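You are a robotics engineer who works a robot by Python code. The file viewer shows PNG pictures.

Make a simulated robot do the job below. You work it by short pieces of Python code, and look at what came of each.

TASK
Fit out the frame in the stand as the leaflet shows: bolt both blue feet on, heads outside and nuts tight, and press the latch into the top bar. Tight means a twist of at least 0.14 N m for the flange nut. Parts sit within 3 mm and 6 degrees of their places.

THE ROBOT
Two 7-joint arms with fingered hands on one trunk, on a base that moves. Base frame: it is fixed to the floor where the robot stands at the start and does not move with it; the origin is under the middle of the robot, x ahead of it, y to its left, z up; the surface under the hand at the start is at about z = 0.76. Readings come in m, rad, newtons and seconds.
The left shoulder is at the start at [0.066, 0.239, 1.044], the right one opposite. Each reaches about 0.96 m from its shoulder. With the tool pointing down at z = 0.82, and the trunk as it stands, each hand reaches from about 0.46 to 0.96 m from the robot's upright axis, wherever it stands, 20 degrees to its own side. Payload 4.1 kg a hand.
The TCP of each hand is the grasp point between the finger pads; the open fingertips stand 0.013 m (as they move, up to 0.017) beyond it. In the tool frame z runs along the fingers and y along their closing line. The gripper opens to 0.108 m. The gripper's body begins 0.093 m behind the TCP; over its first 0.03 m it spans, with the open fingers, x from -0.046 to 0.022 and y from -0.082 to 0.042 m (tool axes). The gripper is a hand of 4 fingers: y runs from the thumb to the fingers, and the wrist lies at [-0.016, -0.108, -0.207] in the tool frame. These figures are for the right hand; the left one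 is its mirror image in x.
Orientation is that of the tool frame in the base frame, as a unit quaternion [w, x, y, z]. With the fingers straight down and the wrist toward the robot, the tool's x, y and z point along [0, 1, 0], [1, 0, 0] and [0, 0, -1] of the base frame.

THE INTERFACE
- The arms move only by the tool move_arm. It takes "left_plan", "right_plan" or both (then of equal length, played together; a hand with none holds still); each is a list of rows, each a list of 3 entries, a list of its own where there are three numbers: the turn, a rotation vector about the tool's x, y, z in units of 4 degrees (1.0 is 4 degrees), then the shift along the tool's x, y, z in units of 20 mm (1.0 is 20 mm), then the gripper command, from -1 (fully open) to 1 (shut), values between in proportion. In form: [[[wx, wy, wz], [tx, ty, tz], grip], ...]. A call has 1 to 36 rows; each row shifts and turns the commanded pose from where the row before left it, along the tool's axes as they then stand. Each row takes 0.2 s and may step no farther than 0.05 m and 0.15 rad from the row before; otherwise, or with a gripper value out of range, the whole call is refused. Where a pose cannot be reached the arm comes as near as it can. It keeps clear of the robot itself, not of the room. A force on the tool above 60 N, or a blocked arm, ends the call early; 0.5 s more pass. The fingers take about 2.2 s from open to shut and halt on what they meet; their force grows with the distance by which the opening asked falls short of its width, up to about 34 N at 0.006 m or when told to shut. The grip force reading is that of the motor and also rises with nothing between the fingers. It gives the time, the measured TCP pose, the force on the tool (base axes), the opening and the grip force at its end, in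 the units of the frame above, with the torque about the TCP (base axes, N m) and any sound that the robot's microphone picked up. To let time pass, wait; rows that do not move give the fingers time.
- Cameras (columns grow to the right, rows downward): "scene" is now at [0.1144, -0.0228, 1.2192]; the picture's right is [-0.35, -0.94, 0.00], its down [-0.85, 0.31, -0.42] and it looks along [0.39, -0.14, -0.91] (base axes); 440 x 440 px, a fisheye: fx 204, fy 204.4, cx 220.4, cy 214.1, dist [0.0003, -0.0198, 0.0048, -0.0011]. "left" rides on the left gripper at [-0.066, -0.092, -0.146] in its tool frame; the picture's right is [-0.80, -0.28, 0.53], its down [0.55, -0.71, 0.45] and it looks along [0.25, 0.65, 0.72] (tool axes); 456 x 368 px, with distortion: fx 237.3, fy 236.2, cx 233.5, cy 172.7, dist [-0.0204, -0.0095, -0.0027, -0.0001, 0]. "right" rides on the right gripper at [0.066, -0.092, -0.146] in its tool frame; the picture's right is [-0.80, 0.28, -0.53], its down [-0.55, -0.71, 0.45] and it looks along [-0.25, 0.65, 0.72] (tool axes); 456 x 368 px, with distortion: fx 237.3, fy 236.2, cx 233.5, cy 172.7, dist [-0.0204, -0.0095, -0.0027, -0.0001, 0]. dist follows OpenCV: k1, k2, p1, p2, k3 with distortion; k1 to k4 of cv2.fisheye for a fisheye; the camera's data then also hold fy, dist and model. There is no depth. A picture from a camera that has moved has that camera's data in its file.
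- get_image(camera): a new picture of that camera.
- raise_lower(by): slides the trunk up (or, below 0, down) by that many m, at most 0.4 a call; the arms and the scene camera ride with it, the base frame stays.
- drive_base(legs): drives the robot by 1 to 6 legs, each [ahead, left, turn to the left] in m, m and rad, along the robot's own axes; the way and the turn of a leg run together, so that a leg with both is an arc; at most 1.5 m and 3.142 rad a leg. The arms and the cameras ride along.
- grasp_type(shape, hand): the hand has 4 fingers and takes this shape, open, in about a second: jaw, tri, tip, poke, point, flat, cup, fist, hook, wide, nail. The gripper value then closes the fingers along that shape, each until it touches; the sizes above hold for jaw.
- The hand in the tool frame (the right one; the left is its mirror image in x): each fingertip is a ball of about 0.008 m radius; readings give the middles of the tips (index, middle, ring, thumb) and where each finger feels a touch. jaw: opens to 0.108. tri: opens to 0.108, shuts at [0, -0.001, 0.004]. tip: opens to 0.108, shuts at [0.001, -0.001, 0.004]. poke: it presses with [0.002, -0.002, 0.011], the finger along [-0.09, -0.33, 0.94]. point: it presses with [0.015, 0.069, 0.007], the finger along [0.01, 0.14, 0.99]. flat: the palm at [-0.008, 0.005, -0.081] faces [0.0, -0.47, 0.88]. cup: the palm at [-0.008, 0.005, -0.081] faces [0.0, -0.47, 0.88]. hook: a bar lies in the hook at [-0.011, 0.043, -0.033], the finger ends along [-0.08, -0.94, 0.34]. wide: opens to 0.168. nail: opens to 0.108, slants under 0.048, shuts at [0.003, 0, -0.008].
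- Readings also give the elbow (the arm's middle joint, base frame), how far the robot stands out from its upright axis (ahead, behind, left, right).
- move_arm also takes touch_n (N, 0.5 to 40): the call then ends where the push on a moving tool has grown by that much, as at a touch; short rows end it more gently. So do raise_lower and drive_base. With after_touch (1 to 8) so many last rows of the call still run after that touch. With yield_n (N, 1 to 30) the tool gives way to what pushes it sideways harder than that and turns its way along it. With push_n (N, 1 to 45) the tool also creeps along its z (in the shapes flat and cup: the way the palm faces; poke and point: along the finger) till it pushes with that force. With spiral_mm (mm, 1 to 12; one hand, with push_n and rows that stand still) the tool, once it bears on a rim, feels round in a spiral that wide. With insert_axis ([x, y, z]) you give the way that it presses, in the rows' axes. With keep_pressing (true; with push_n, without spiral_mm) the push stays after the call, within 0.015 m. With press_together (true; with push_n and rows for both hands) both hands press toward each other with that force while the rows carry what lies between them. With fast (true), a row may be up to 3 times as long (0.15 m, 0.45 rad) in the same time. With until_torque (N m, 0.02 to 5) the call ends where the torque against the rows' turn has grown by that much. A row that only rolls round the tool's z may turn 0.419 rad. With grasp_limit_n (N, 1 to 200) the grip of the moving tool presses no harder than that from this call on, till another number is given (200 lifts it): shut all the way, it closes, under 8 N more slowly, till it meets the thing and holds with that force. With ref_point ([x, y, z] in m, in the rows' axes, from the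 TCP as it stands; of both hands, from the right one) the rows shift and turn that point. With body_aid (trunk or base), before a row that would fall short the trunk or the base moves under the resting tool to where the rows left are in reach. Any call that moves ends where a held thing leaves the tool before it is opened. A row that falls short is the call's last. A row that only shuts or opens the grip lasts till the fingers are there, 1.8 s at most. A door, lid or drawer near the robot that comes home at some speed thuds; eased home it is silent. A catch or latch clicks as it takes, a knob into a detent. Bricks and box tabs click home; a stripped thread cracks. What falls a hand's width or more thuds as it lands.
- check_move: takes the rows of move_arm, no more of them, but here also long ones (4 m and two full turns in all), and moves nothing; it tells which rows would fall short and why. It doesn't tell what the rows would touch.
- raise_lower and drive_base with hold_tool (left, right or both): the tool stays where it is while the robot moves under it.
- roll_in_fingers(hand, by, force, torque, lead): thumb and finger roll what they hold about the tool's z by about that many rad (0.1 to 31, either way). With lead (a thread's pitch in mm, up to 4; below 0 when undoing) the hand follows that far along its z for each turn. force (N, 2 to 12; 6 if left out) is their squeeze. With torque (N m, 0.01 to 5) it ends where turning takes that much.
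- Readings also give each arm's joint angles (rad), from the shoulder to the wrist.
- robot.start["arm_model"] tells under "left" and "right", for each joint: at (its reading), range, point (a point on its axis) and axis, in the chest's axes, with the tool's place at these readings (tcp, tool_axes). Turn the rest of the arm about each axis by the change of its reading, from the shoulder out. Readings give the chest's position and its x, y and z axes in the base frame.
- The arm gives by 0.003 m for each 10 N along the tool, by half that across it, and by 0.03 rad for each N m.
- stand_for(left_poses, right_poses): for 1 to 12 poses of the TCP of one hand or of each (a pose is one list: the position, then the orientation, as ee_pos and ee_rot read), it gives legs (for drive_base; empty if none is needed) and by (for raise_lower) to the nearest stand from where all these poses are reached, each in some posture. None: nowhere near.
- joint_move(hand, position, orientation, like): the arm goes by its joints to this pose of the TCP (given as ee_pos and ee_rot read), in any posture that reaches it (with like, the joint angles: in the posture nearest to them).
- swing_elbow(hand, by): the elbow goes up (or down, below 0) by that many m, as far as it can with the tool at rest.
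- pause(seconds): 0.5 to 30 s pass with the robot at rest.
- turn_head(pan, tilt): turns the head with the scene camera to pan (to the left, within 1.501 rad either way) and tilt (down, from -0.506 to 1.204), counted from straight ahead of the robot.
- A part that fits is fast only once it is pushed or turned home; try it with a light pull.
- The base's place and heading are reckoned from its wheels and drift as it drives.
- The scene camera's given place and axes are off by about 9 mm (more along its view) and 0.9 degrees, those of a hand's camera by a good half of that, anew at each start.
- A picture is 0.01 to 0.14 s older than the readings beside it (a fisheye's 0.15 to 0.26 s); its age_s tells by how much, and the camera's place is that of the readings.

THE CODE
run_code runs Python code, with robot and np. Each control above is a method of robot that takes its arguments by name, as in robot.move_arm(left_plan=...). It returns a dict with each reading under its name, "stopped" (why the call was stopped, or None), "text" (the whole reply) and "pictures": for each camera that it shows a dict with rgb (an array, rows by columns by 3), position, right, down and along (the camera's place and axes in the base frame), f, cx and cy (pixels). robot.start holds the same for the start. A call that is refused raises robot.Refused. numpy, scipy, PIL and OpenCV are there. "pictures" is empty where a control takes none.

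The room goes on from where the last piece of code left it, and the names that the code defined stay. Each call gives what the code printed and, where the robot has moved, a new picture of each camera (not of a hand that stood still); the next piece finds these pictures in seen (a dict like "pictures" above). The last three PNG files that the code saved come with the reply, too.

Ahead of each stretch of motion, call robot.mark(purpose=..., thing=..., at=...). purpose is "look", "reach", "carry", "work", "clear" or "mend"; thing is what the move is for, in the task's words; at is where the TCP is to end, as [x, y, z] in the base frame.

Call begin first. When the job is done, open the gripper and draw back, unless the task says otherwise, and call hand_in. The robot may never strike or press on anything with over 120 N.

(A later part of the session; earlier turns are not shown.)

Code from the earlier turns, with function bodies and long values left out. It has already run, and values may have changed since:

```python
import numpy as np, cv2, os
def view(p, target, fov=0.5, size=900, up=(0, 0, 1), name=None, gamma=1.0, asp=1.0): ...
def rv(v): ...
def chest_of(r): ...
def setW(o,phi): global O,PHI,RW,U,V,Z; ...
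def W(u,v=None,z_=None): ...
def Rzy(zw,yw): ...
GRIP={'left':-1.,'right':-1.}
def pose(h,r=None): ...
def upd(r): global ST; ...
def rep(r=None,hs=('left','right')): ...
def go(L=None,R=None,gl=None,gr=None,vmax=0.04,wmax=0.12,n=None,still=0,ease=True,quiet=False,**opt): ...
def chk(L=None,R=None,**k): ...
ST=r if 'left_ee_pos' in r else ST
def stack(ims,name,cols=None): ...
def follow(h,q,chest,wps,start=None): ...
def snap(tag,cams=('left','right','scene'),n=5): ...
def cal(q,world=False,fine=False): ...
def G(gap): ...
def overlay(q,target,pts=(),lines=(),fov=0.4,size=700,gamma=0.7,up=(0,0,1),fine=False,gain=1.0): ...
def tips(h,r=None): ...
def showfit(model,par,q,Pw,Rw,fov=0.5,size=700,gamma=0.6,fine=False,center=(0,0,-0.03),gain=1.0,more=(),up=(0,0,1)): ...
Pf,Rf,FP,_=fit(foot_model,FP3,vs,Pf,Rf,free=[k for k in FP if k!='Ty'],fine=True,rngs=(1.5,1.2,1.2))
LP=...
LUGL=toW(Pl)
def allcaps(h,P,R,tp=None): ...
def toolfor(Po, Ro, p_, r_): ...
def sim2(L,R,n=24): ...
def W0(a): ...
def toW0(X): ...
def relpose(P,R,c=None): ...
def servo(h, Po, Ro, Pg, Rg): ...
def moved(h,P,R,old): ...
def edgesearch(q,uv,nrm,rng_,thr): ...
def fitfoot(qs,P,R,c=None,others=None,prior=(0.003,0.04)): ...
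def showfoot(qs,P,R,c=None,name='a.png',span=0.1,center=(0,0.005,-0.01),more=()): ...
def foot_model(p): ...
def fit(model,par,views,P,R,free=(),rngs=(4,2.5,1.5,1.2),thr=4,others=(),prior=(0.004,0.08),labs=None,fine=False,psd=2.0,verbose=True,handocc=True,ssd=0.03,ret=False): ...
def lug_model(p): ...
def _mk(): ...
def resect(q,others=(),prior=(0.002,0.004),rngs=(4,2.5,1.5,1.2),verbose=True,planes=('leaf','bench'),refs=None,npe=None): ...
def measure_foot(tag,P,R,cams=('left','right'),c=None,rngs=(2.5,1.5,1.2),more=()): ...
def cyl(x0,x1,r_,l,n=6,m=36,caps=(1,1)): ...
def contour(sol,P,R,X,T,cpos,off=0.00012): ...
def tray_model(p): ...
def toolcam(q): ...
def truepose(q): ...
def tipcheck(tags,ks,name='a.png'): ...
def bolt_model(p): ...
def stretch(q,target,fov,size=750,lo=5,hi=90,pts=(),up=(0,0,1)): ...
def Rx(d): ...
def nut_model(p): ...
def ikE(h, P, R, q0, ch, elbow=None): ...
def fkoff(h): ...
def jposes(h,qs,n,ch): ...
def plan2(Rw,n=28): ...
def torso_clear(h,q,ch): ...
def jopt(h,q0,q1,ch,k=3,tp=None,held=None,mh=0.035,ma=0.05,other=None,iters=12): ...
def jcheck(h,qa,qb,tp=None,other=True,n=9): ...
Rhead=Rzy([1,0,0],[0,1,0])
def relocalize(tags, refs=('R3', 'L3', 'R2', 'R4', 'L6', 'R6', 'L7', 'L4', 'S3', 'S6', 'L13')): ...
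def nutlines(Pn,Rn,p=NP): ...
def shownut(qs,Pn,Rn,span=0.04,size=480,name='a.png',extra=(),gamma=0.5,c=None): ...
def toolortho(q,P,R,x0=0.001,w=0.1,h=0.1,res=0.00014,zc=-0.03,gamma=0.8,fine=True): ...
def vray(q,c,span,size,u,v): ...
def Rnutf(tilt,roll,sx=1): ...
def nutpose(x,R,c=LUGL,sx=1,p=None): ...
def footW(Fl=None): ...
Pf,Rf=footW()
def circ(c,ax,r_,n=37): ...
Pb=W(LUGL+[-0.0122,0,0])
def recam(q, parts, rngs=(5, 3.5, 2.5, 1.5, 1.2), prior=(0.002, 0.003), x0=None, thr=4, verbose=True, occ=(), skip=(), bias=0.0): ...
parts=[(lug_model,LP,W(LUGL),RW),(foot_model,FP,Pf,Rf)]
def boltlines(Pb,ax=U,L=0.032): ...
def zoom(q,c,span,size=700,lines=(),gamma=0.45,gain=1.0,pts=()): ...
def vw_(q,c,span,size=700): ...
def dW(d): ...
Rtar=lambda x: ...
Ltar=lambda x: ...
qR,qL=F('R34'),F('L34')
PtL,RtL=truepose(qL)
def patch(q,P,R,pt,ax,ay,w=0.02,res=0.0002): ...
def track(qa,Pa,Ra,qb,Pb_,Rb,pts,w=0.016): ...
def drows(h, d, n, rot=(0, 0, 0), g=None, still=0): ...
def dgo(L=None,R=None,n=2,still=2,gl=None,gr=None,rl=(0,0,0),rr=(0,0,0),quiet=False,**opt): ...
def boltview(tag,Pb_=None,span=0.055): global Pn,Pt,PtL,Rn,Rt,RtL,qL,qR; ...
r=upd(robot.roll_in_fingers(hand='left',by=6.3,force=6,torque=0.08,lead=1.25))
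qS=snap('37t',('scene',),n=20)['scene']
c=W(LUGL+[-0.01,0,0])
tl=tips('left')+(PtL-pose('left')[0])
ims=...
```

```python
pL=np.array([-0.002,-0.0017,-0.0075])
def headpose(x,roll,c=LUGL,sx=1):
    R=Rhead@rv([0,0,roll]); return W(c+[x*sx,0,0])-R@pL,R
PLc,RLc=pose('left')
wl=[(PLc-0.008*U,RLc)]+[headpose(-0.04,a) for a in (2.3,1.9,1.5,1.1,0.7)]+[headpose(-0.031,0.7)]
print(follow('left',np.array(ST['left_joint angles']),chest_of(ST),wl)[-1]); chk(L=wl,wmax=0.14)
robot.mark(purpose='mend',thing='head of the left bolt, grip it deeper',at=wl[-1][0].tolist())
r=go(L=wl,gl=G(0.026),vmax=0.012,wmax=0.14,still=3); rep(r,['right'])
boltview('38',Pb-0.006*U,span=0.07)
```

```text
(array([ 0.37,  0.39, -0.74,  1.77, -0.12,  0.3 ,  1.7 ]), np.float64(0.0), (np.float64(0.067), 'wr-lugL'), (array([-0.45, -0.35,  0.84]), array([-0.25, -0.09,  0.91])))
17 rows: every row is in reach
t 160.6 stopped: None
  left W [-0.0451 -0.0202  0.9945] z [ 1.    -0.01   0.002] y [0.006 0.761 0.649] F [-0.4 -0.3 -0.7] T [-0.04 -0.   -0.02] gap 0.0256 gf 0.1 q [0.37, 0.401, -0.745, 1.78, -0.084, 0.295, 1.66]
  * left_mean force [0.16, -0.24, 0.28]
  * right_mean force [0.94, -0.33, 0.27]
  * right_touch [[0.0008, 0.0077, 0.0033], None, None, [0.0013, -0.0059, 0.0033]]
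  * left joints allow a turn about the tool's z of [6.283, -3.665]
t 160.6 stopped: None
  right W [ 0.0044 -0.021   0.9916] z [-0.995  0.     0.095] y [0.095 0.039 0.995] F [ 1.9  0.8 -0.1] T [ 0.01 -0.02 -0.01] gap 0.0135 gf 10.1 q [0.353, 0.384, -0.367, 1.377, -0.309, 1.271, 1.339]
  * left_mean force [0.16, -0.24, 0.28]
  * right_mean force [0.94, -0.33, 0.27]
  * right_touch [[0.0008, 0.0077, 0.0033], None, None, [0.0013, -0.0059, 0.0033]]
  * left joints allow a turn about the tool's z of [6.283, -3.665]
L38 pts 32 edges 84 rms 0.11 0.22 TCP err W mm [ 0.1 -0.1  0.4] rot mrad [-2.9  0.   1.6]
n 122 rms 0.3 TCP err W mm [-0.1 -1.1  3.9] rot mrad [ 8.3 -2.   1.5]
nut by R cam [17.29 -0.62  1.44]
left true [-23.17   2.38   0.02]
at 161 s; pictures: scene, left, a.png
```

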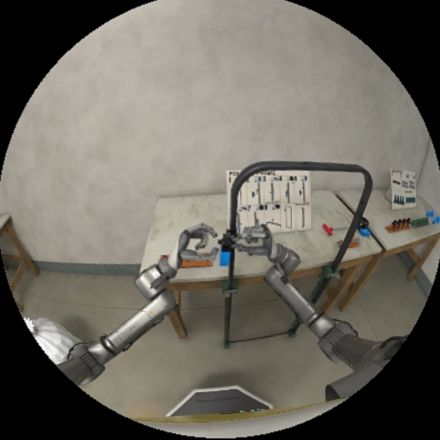

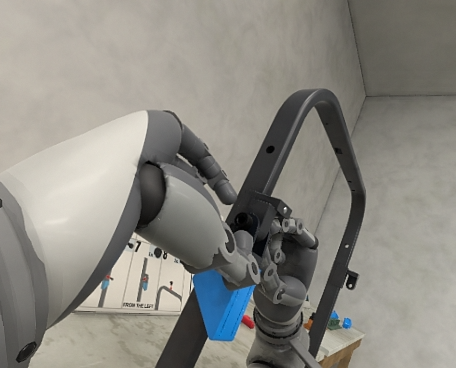

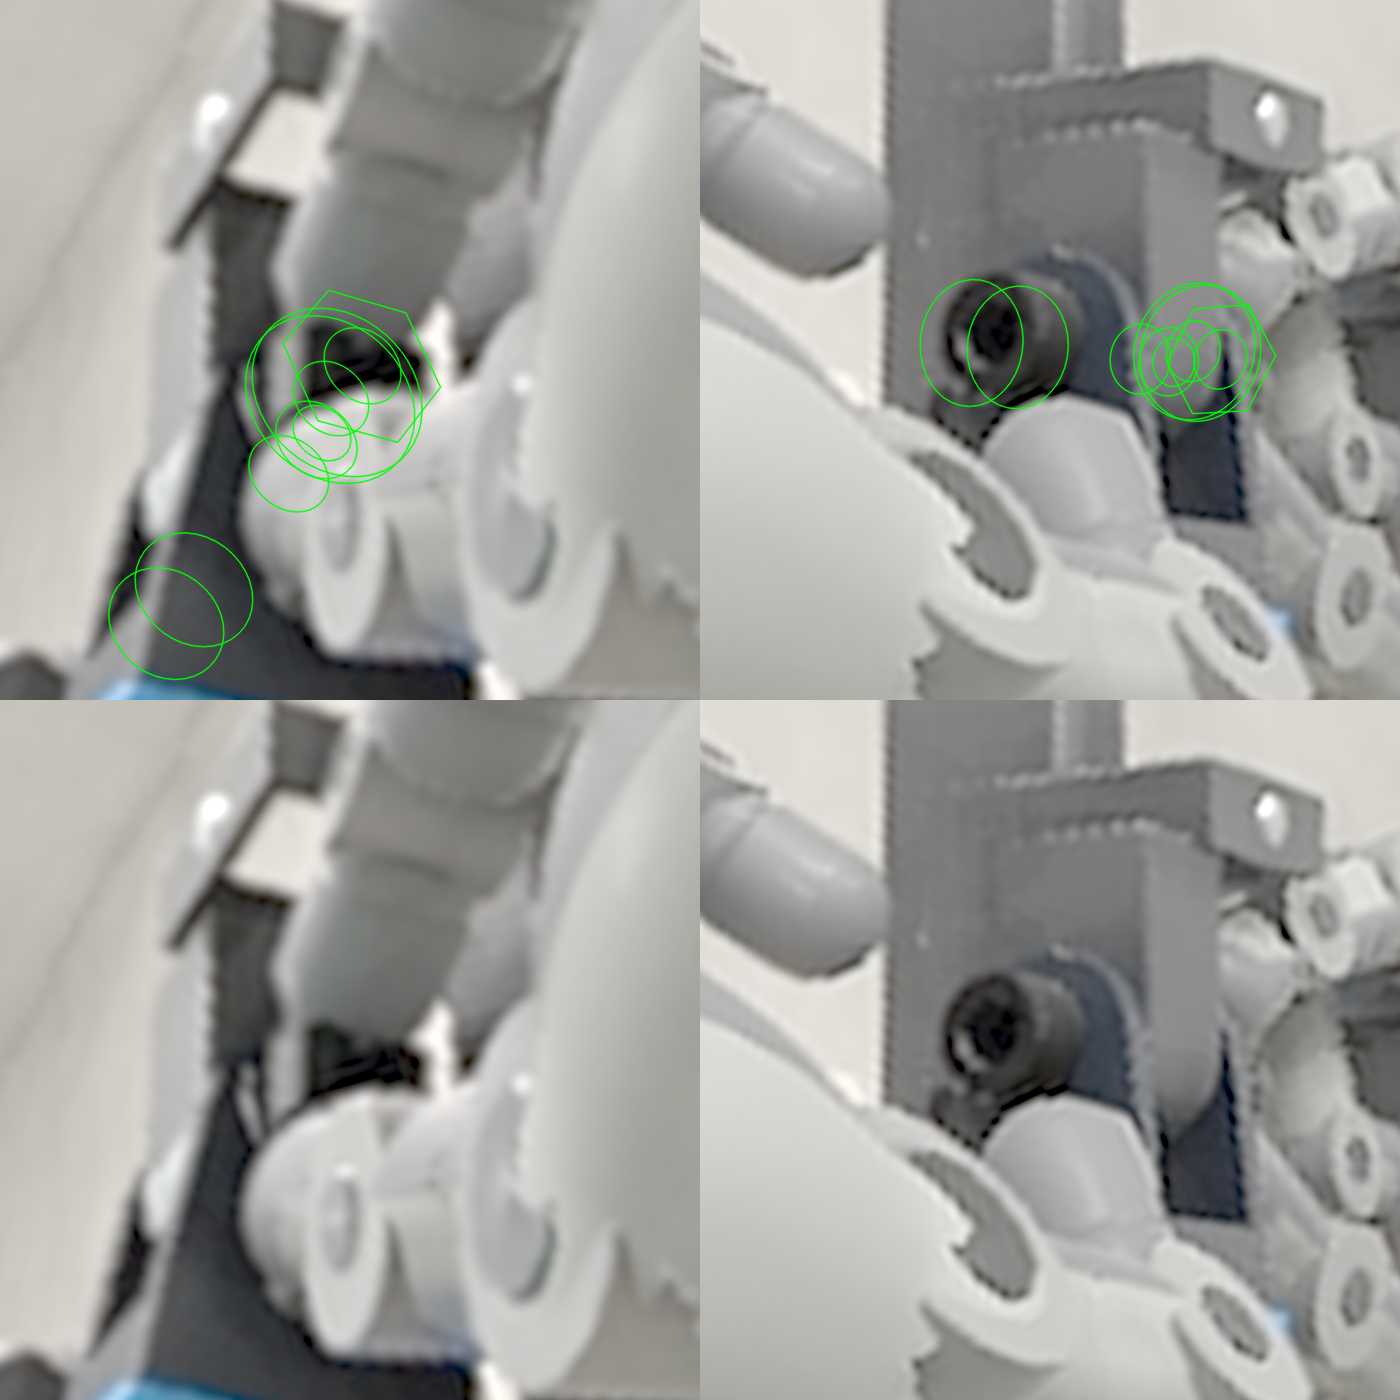

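```python
robot.mark(purpose='work',thing='screw the left bolt into the flange nut',at=headpose(-0.0187,0.7)[0].tolist())
r=dgo(L=[0.0118,0.0002,0.0005],n=4,still=0,touch_n=3)
r=upd(robot.move_arm(left_plan=[[[0,0,0],[0,0,0],1.0]]*3,grasp_limit_n=10)); GRIP['left']=1.0; rep(r); print(r['left_fingertips'])
boltview('39',Pb-0.0025*U,span=0.07)
```

```text
t 162.3 stopped: stopped in row 4 (left hand): the force on the tool changed by as much as was asked; the commanded pose now lies on the row's line, as far along as the tool got
  left W [-0.035  -0.0204  0.996 ] z [ 1.    -0.01   0.002] y [0.006 0.761 0.649] F [-0.3  0.9 -0.6] T [0.   0.03 0.01] gap 0.0262 gf 0.1 q [0.375, 0.38, -0.754, 1.775, -0.087, 0.281, 1.649]
  * left_touch [None, None, None, [0.001, -0.0168, -0.0002]]
  * right_touch [[0.0005, 0.0075, 0.0028], None, None, [0.0009, -0.0059, 0.0032]]
  * left joints allow a turn about the tool's z of [6.283, -3.665]
  * stopped in row 4 (left hand) the force on the tool changed by as much as was asked; the commanded pose now lies on the row's line, as far along as the tool got
t 164.4 stopped: None
  left W [-0.0354 -0.0205  0.9957] z [ 1.    -0.01   0.002] y [0.006 0.761 0.649] F [-2.2 -0.7 -0.7] T [-0.03  0.02 -0.03] gap 0.0066 gf 6.0 q [0.375, 0.382, -0.754, 1.773, -0.086, 0.283, 1.649]
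  right W [ 0.0043 -0.0211  0.9913] z [-0.996  0.003  0.094] y [0.094 0.04  0.995] F [0.6 0.7 0.7] T [-0.04 -0.   -0.01] gap 0.0135 gf 10.0 q [0.353, 0.386, -0.367, 1.375, -0.307, 1.272, 1.339]
  * left_mean force [-0.94, -0.25, -0.28]
  * left_touch [[-0.0035, 0.0062, -0.0058], None, None, [-0.0019, -0.0061, -0.0018]]
  * right_mean force [0.69, 0.17, -0.11]
  * right_touch [[0.0013, 0.0072, 0.0027], None, None, [0.0012, -0.0045, 0.0032]]
  * left joints allow a turn about the tool's z of [6.283, -3.665]
[[-0.0027, 0.0109, -0.008], [0.0086, -0.0042, -0.0617], [0.0267, -0.0062, -0.0687], [-0.0027, -0.0106, -0.009]]
L39 pts 32 edges 73 rms 0.1 0.19 TCP err W mm [ 0.  -0.  -0.9] rot mrad [-2.   1.1 -0.1]
n 120 rms 0.32 TCP err W mm [-0.4 -0.5  4.5] rot mrad [ 0.5  1.3 -6.1]
nut by R cam [16.85  0.04  1.83]
left true [-13.53   2.09  -0.11]
at 164 s; pictures: scene, left, a.png
```

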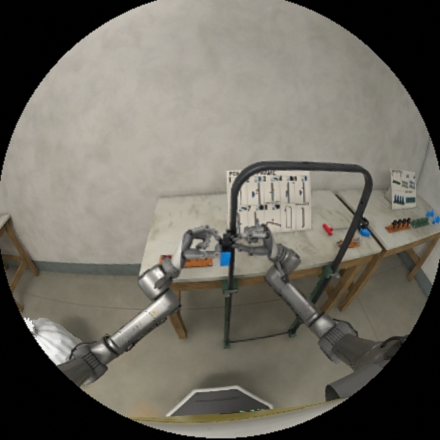

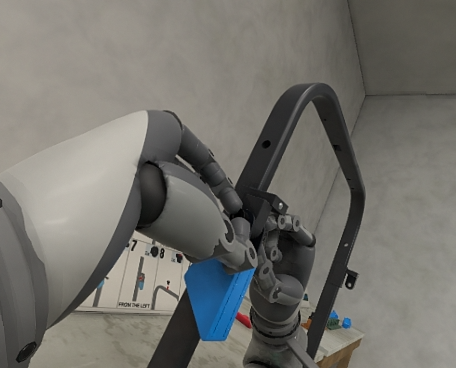

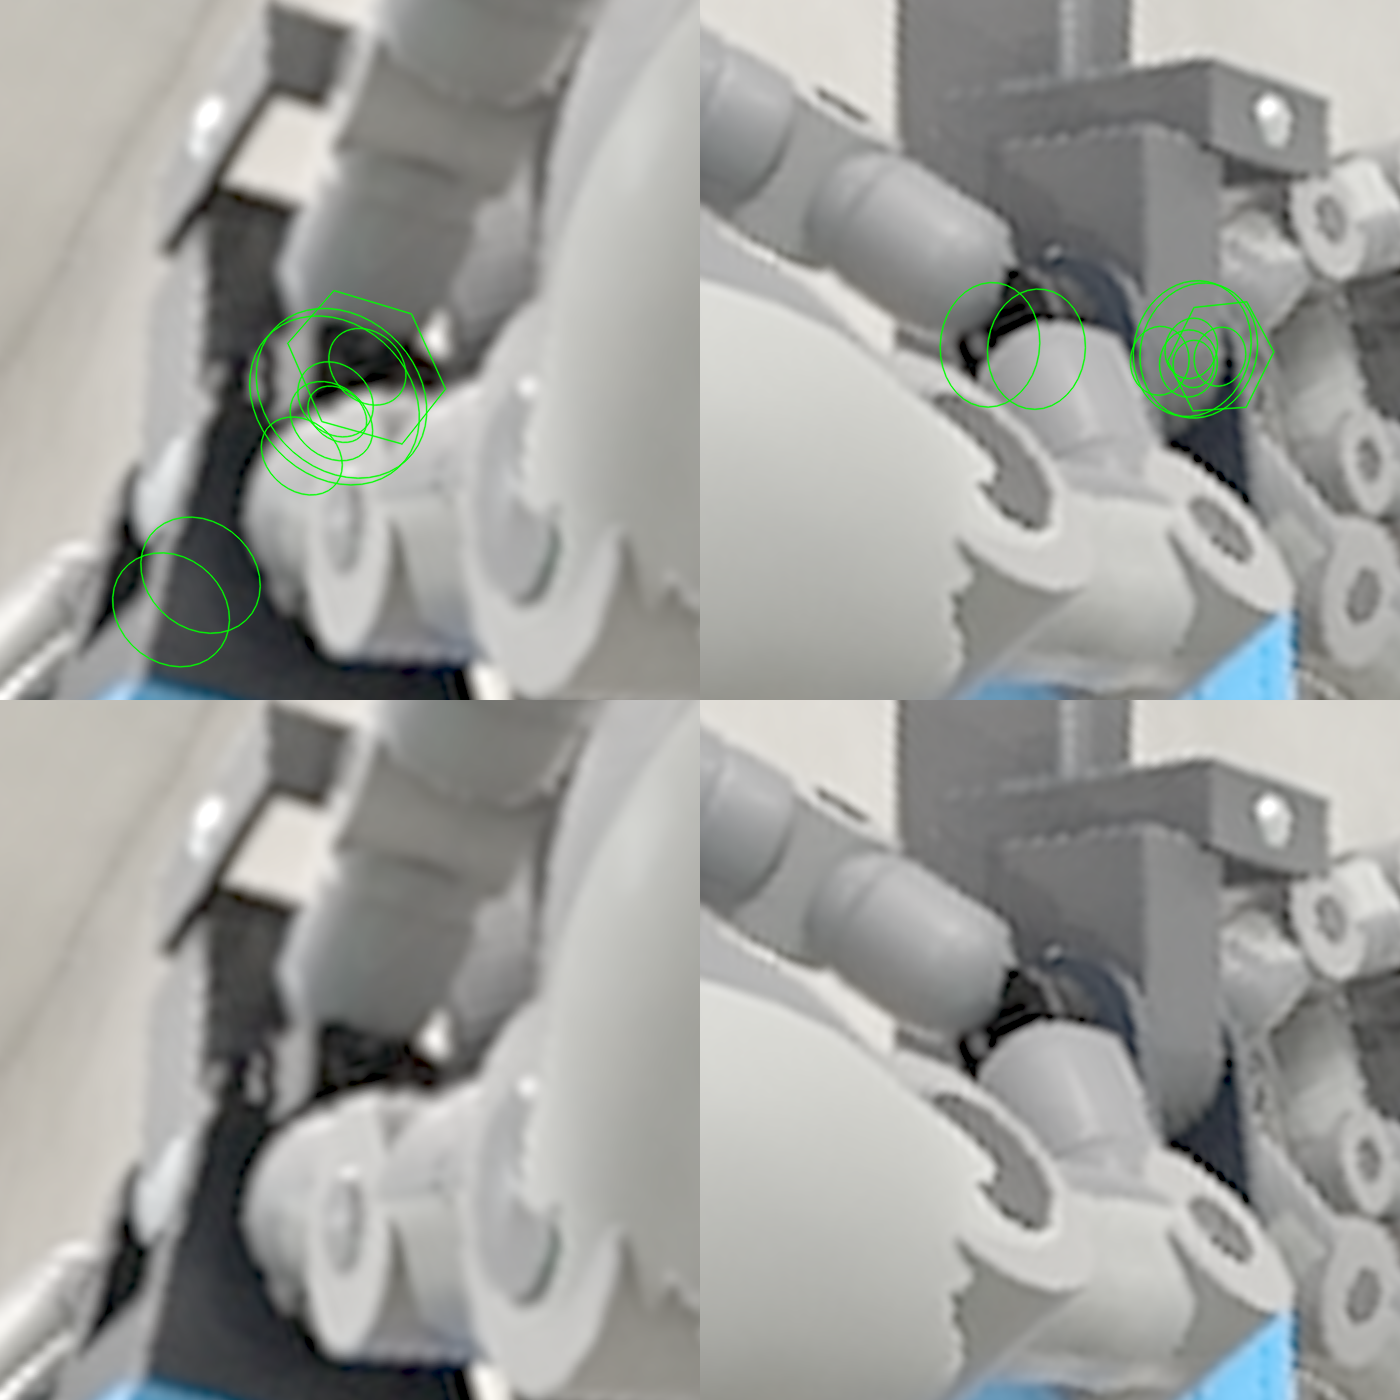

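```python
r=dgo(L=[-0.0016,0,0],n=2,still=5); rep(r,['right']); print(r['left_fingertips'])
```

```text
t 166.0 stopped: None
  left W [-0.036  -0.0203  0.9957] z [ 1.    -0.01   0.002] y [0.006 0.761 0.649] F [ 0.6 -0.4  0.2] T [-0.02  0.    0.03] gap 0.0062 gf 3.8 q [0.374, 0.382, -0.752, 1.772, -0.086, 0.286, 1.649]
  * left_mean force [0.06, 0.26, -0.06]
  * left_touch [[-0.0022, 0.0067, -0.0005], None, None, [-0.0023, -0.005, -0.0066]]
  * right_mean force [0.41, -0.29, 0.12]
  * right_touch [[0.0001, 0.0083, 0.0031], None, None, [0.0011, -0.0045, 0.0025]]
  * left joints allow a turn about the tool's z of [6.283, -3.665]
t 166.0 stopped: None
  right W [ 0.0039 -0.0213  0.9912] z [-0.995  0.     0.095] y [0.095 0.039 0.995] F [ 0.9 -1.4 -0.2] T [-0.02  0.01  0.  ] gap 0.0135 gf 9.9 q [0.353, 0.384, -0.367, 1.377, -0.307, 1.271, 1.339]
  * left_mean force [0.06, 0.26, -0.06]
  * left_touch [[-0.0022, 0.0067, -0.0005], None, None, [-0.0023, -0.005, -0.0066]]
  * right_mean force [0.41, -0.29, 0.12]
  * right_touch [[0.0001, 0.0083, 0.0031], None, None, [0.0011, -0.0045, 0.0025]]
  * left joints allow a turn about the tool's z of [6.283, -3.665]
[[-0.0027, 0.0109, -0.008], [0.0088, -0.0035, -0.0608], [0.0261, -0.0052, -0.0682], [-0.0022, -0.0102, -0.009]]
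at 166 s; pictures: scene
```

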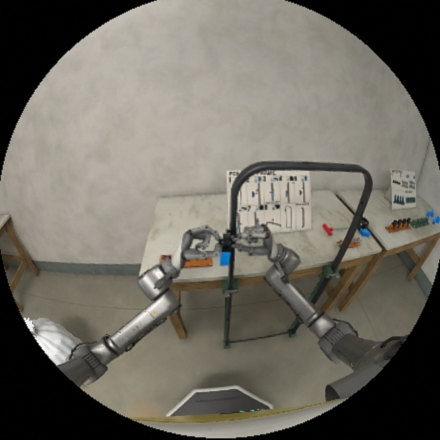

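```python
r=dgo(L=[-0.002,0,0],n=2,still=5); rep(r,['right']); print(r['left_fingertips'])
boltview('40',Pb-0.0025*U,span=0.07)
```

```text
t 167.9 stopped: None
  left W [-0.0388 -0.0204  0.9956] z [ 1.    -0.01   0.002] y [0.006 0.761 0.649] F [-0.7  0.3 -0.1] T [-0.01 -0.01  0.02] gap 0.0039 gf 6.8 q [0.372, 0.387, -0.75, 1.778, -0.084, 0.284, 1.651]
  * left_mean force [0.64, 0.47, -0.1]
  * left_touch [[-0.0016, 0.0068, 0.0003], None, None, [-0.0024, -0.0052, -0.0042]]
  * right_mean force [-0.92, -0.16, -0.19]
  * right_touch [[0.0006, 0.0082, 0.0031], None, None, [0.0012, -0.0046, 0.0022]]
  * left joints allow a turn about the tool's z of [6.283, -3.665]
t 167.9 stopped: None
  right W [ 0.003  -0.0196  0.9914] z [-0.995  0.     0.095] y [0.095 0.039 0.995] F [ 0.2  0.7 -0.1] T [-0.   -0.01 -0.03] gap 0.0134 gf 10.1 q [0.353, 0.384, -0.367, 1.377, -0.307, 1.271, 1.339]
  * left_mean force [0.64, 0.47, -0.1]
  * left_touch [[-0.0016, 0.0068, 0.0003], None, None, [-0.0024, -0.0052, -0.0042]]
  * right_mean force [-0.92, -0.16, -0.19]
  * right_touch [[0.0006, 0.0082, 0.0031], None, None, [0.0012, -0.0046, 0.0022]]
  * left joints allow a turn about the tool's z of [6.283, -3.665]
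[[-0.0028, 0.0103, -0.007], [0.0091, -0.0032, -0.0618], [0.0266, -0.0035, -0.0702], [-0.0022, -0.0102, -0.009]]
L40 pts 34 edges 79 rms 0.08 0.21 TCP err W mm [ 0.2 -0.3 -0.6] rot mrad [-2.3 -0.5  1. ]
n 121 rms 0.3 TCP err W mm [ 0.4 -2.1  4.4] rot mrad [-2.6  0.7 -7.2]
nut by R cam [16.33 -0.11  1.77]
left true [-16.83   1.98   0.05]
at 168 s; pictures: scene, a.png
```

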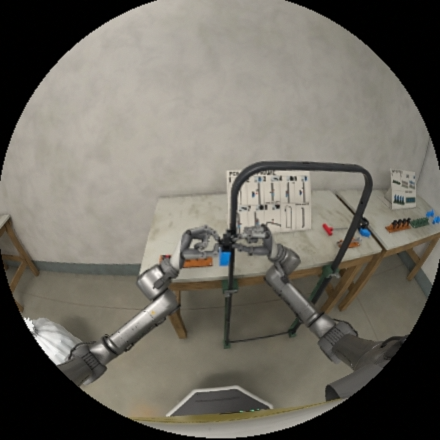

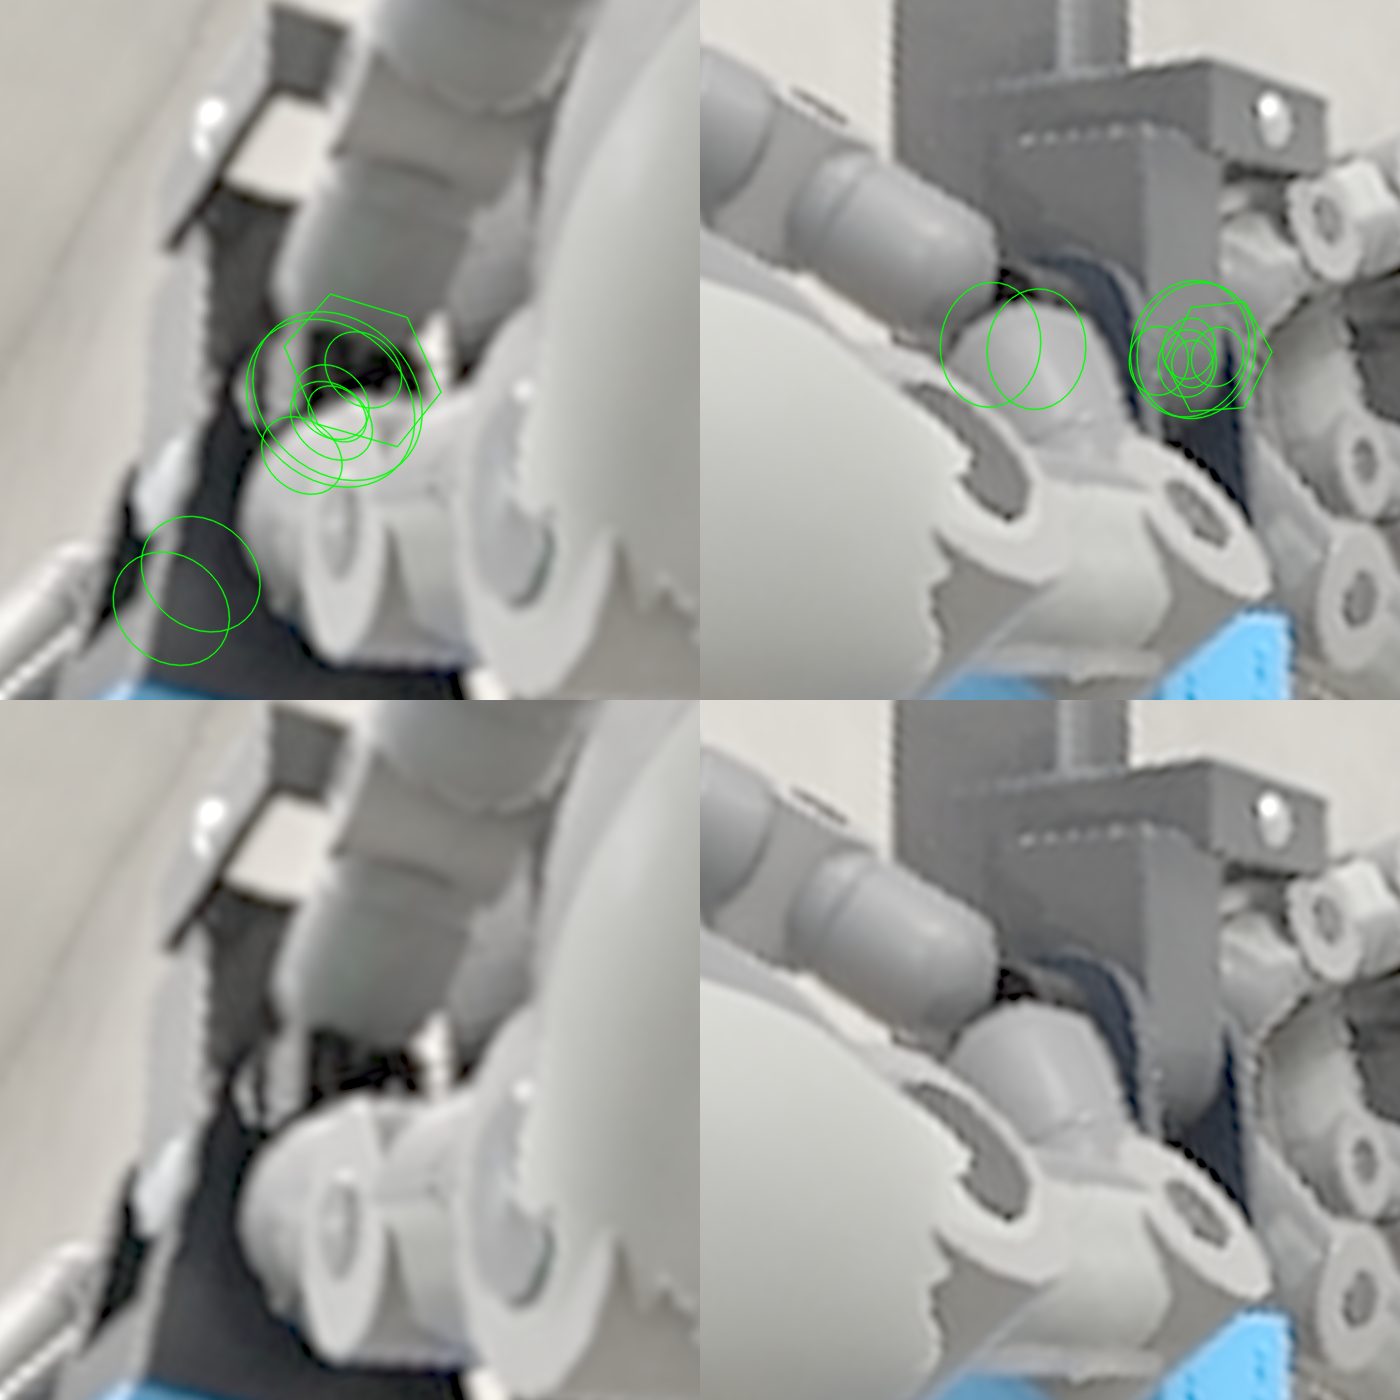

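```python
rows=[[[0,0,0],[0,0,0],G(0.017)]]+drows('left',[0.0030,0,0],2,g=G(0.017),still=1)
r=upd(robot.move_arm(left_plan=rows)); GRIP['left']=G(0.017); rep(r,['left'])
r=upd(robot.roll_in_fingers(hand='left',by=3.2,force=6,lead=1.25)); rep(r); print(r['left_fingertips'])
boltview('41',Pb-0.0025*U,span=0.07)
```

```text
t 169.6 stopped: None
  left W [-0.0358 -0.0199  0.9944] z [ 1.    -0.007  0.002] y [0.004 0.761 0.649] F [-0.7 -0.3 -0.6] T [ 0.    0.   -0.01] gap 0.0167 gf 0.0 q [0.374, 0.382, -0.752, 1.775, -0.086, 0.283, 1.649]
  * right_touch [[0.0016, 0.0082, 0.0033], None, None, [0.0013, -0.0061, 0.0031]]
  * left joints allow a turn about the tool's z of [6.283, -3.665]
t 178.8 stopped: None
  left W [-0.0362 -0.0231  0.9984] z [ 1.    -0.01  -0.001] y [-0.008 -0.724 -0.69 ] F [0.  0.  0.5] T [ 0.01 -0.    0.  ] gap 0.0125 gf 0.0 q [0.922, 0.536, -0.777, 1.365, -1.033, 1.408, -0.419]
  right W [ 0.0033 -0.0195  0.9915] z [-0.995  0.     0.095] y [0.095 0.039 0.995] F [ 0.2 -0.6  0.5] T [-0.   -0.02 -0.03] gap 0.0141 gf 9.6 q [0.351, 0.386, -0.367, 1.379, -0.307, 1.271, 1.339]
  * left_mean force [-0.27, -0.07, 0.08]
  * right_mean force [0.61, -0.22, 0.38]
  * right_touch [[0.0011, 0.0082, 0.0027], None, None, [0.0012, -0.0047, 0.0028]]
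  * fingers rolled 3.194
  * strokes 2
[[-0.0031, 0.014, -0.007], [0.0091, -0.0029, -0.0631], [0.0274, -0.0044, -0.0708], [-0.001, -0.0148, -0.0089]]
L41 pts 16 edges 83 rms 0.23 0.21 TCP err W mm [-4.4  0.4 -0.4] rot mrad [-6.1 -2.9 -7.3]
n 131 rms 0.32 TCP err W mm [ 0.6 -1.9  4. ] rot mrad [12.7 -2.2 -4.3]
nut by R cam [16.86  0.1   1.42]
left true [-18.79  -0.07   3.05]
at 179 s; pictures: scene, left, a.png
```

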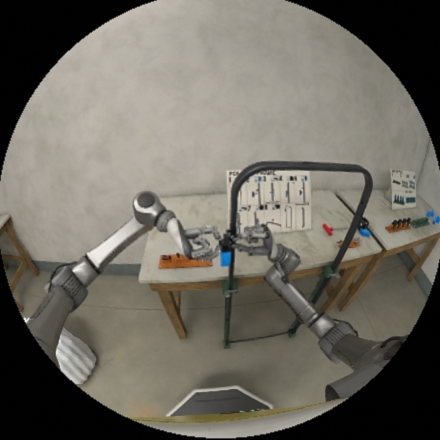

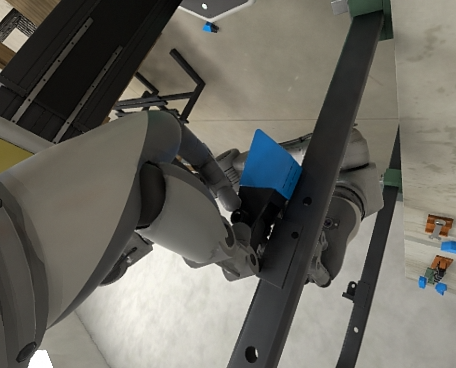

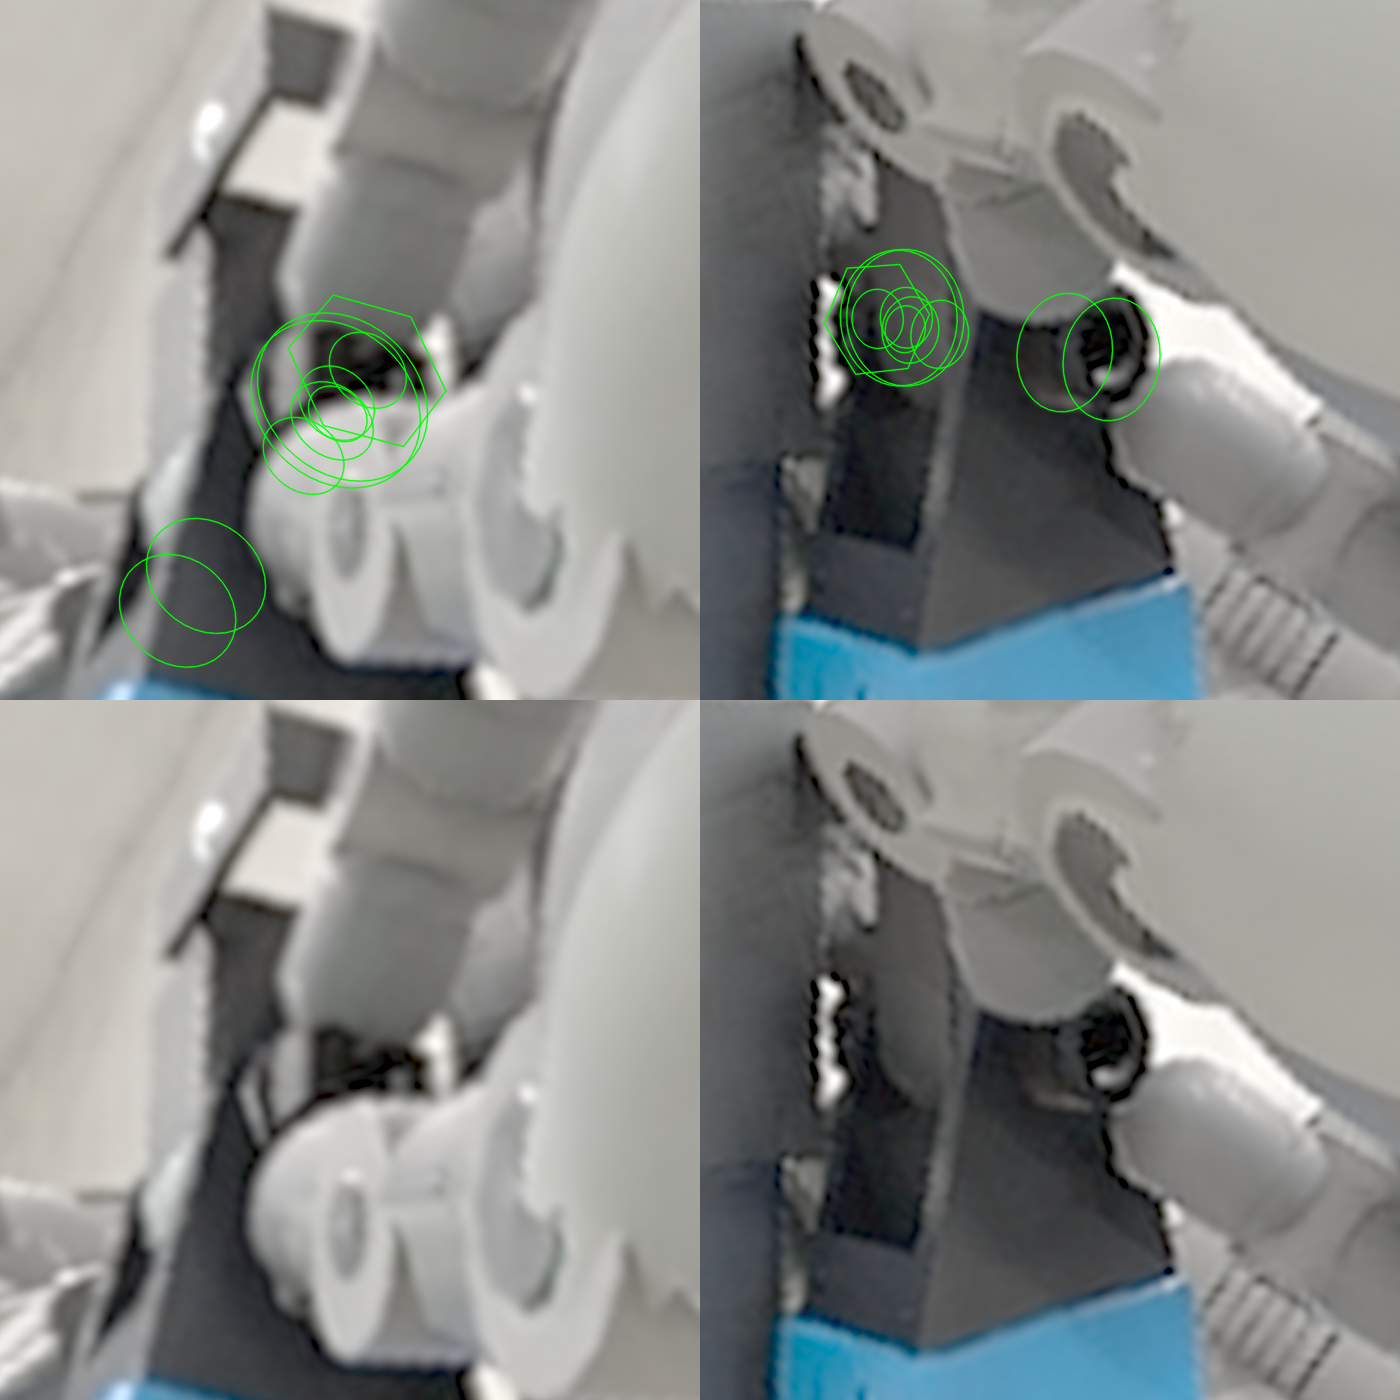

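```python
ch=chest_of(ST); q=np.array(ST['left_joint angles']); print(robot.start['arm_model']['left']['range'])
def hp(x,roll,c=LUGL,sx=1): return W(c+[x*sx,0,0]),Rhead@rv([0,0,roll])
for seq in (np.arange(4.3,8.5,0.4),np.arange(3.5,-2.5,-0.4)):
    res=follow('left',q,ch,[hp(-0.024,a) for a in seq],start=hp(-0.024,3.9))
    for a,x in zip(seq,res): print(round(a,1),x[0],x[1],x[2])
def Robl(psi,phi,sx=1):
    psi,phi=np.radians([psi,phi]); return Rzy([-sx*np.cos(psi),np.sin(psi)*np.cos(phi),np.sin(psi)*np.sin(phi)],[0,-np.sin(phi),np.cos(phi)])
pc=np.array([0.0012,0.0012,0.003]); PRc,RRc=pose('right'); C=PRc+RRc@pc
wr=[(C-R_@pc,R_) for R_ in (Robl(20,6),Robl(45,14),Robl(65,18))]
for x in follow('right',np.array(ST['right_joint angles']),ch,wr): print(x)
```

```text
[[-1.15192, 2.96706], [-0.40143, 2.56563], [-2.56563, 2.56563], [0.03491, 2.51327], [-2.86234, 2.86234], [-2.00713, 2.00713], [-3.00197, 3.00197]]
4.3 [ 0.89  0.61 -0.75  1.51 -1.23  1.28 -0.61] 0.0 (np.float64(0.071), 'wr-lugL')
4.7 [ 0.85  0.66 -0.73  1.67 -1.45  1.11 -0.75] 0.0 (np.float64(0.071), 'wr-lugL')
5.1 [ 0.8   0.7  -0.72  1.8  -1.7   0.93 -0.89] 0.0 (np.float64(0.071), 'wr-lugL')
5.5 [ 0.73  0.72 -0.72  1.9  -1.95  0.72 -1.04] 0.0 (np.float64(0.071), 'wr-lugL')
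5.9 [ 0.65  0.72 -0.72  1.93 -2.18  0.48 -1.22] 0.0 (np.float64(0.072), 'wr-lugL')
6.3 [ 0.61  0.71 -0.76  1.9  -2.38  0.18 -1.4 ] 0.0 (np.float64(0.071), 'wr-lugL')
6.7 [ 0.61  0.7  -0.8   1.82 -2.59 -0.14 -1.54] 0.0 (np.float64(0.07), 'wr-lugL')
7.1 [ 0.62  0.65 -0.79  1.7  -2.8  -0.45 -1.67] 0.0 (np.float64(0.067), 'wr-lugL')
7.5 [ 0.69  0.62 -0.84  1.53 -2.86 -0.77 -1.9 ] 0.0 (np.float64(0.065), 'wr-lugL')
7.9 [ 0.83  0.61 -0.96  1.37 -2.86 -1.08 -2.19] 0.0 (np.float64(0.065), 'wr-lugL')
8.3 [ 1.    0.6  -1.12  1.23 -2.86 -1.31 -2.5 ] 0.0 (np.float64(0.065), 'wr-lugL')
3.5 [ 0.91  0.49 -0.8   1.22 -0.83  1.53 -0.23] 0.0 (np.float64(0.071), 'wr-lugL')
3.1 [ 0.88  0.43 -0.81  1.13 -0.64  1.58  0.01] 0.0 (np.float64(0.07), 'wr-lugL')
2.7 [ 0.83  0.39 -0.81  1.1  -0.46  1.56  0.28] 0.0 (np.float64(0.068), 'wr-lugL')
2.3 [ 0.74  0.37 -0.81  1.16 -0.3   1.44  0.55] 0.0 (np.float64(0.066), 'wr-lugL')
1.9 [ 0.64  0.37 -0.8   1.28 -0.18  1.23  0.82] 0.0 (np.float64(0.065), 'wr-lugL')
1.5 [ 0.54  0.38 -0.8   1.45 -0.07  0.95  1.06] 0.0 (np.float64(0.065), 'wr-lugL')
1.1 [ 0.45  0.41 -0.79  1.64  0.01  0.62  1.29] 0.0 (np.float64(0.065), 'wr-lugL')
0.7 [ 0.39  0.44 -0.79  1.83  0.11  0.26  1.5 ] 0.0 (np.float64(0.067), 'wr-lugL')
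0.3 [ 0.37  0.47 -0.77  2.    0.22 -0.12  1.72] 0.0 (np.float64(0.069), 'wr-lugL')
-0.1 [ 0.4   0.49 -0.75  2.13  0.36 -0.49  1.96] 0.0 (np.float64(0.071), 'wr-lugL')
-0.5 [ 0.48  0.53 -0.72  2.21  0.57 -0.8   2.22] 0.0 (np.float64(0.072), 'wr-lugL')
-0.9 [ 0.59  0.56 -0.68  2.22  0.87 -1.02  2.46] 0.0 (np.float64(0.072), 'wr-lugL')
-1.3 [ 0.69  0.57 -0.62  2.16  1.2  -1.18  2.67] 0.0 (np.float64(0.071), 'wr-lugL')
-1.7 [ 0.77  0.56 -0.56  2.03  1.53 -1.31  2.84] 0.0 (np.float64(0.071), 'wr-lugL')
-2.1 [ 0.9   0.63 -0.66  1.86  1.91 -1.28  2.97] 0.0 (np.float64(0.071), 'wr-lugL')
(array([ 0.21,  0.34, -0.27,  1.58, -0.45,  1.03,  1.13]), np.float64(0.0), (np.float64(0.049), 'wr-postL'), (array([ 0.26, -0.39,  0.82]), array([ 0.2 , -0.06,  0.88])))
(array([ 0.05,  0.09, -0.15,  1.7 , -0.55,  0.9 ,  0.78]), np.float64(0.0), (np.float64(0.046), 'wr-lugL'), (array([ 0.17, -0.45,  0.79]), array([ 0.16, -0.13,  0.85])))
(array([-0.04, -0.18, -0.09,  1.73, -0.59,  0.9 ,  0.47]), np.float64(0.0), (np.float64(0.036), 'wr-lugL'), (array([ 0.07, -0.49,  0.79]), array([ 0.1 , -0.16,  0.83])))
at 179 s; pictures: none, as the robot has not moved
```

```python
def rollrows(ang,step,g,ease=True):
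    n=int(np.ceil(abs(ang)/step))+(1 if ease else 0); w=np.ones(n)
    if ease: w[0]=w[-1]=0.5
    w=w/w.sum()*ang
    return [[[0,0,float(a/np.radians(4))],[0,0,0],float(g)] for a in w]
def hold(n,g): return [[[0,0,0],[0,0,0],float(g)]]*n
def rollof(h='left'):
    R=pose(h)[1]; y=RW.T@R[:,1]; return float(np.arctan2(y[2],y[1]))
rows=hold(2,1.0)+rollrows(3.1,0.22,1.0)+hold(2,1.0)
try:
    r=upd(robot.move_arm(left_plan=rows,grasp_limit_n=8,push_n=2,until_torque=0.1,ref_point=[-0.0022,0.0005,0.0])); GRIP['left']=1.0; rep(r); print(r['left_fingertips'],rollof())
    boltview('42',Pb-0.001*U,span=0.07)
except robot.Refused as e: print('refused',e)
```

```text
t 184.3 stopped: None
  left W [-0.038  -0.0216  0.9933] z [ 1.    -0.011 -0.001] y [0.009 0.75  0.661] F [-3.2  0.  -0.1] T [-0.02 -0.02  0.  ] gap 0.0072 gf 4.9 q [0.602, 0.634, -0.777, 1.733, -2.808, -0.347, -1.595]
  right W [ 0.0032 -0.0197  0.9914] z [-0.996  0.001  0.094] y [0.094 0.038 0.995] F [ 2.2 -1.2 -1. ] T [ 0.02 -0.02  0.04] gap 0.0143 gf 10.1 q [0.353, 0.386, -0.367, 1.377, -0.307, 1.272, 1.339]
  * left_mean force [-2.88, 0.04, -0.1]
  * left_touch [[-0.0042, 0.0058, -0.0029], None, None, [-0.0004, -0.0052, -0.0034]]
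  * right_mean force [1.65, -0.27, 0.07]
  * right_touch [[0.0011, 0.0085, 0.0029], None, None, [0.0023, -0.0066, 0.0029]]
  * left joints allow a turn about the tool's z of [1.745, -6.283]
[[-0.0037, 0.01, -0.0086], [0.0097, -0.0036, -0.0586], [0.0266, -0.0062, -0.0664], [-0.0022, -0.0115, -0.0093]] 0.7221322799795664
L42 pts 60 edges 77 rms 0.14 0.19 TCP err W mm [-0.   0.6  1.1] rot mrad [-3.3 -0.3 -0.3]
n 90 rms 0.32 TCP err W mm [ 0.9 -1.3  4.5] rot mrad [-4.8  4.7 -0.1]
nut by R cam [17.09  0.56  1.92]
left true [-16.2    1.58  -0.54]
at 184 s; pictures: scene, left, a.png
```

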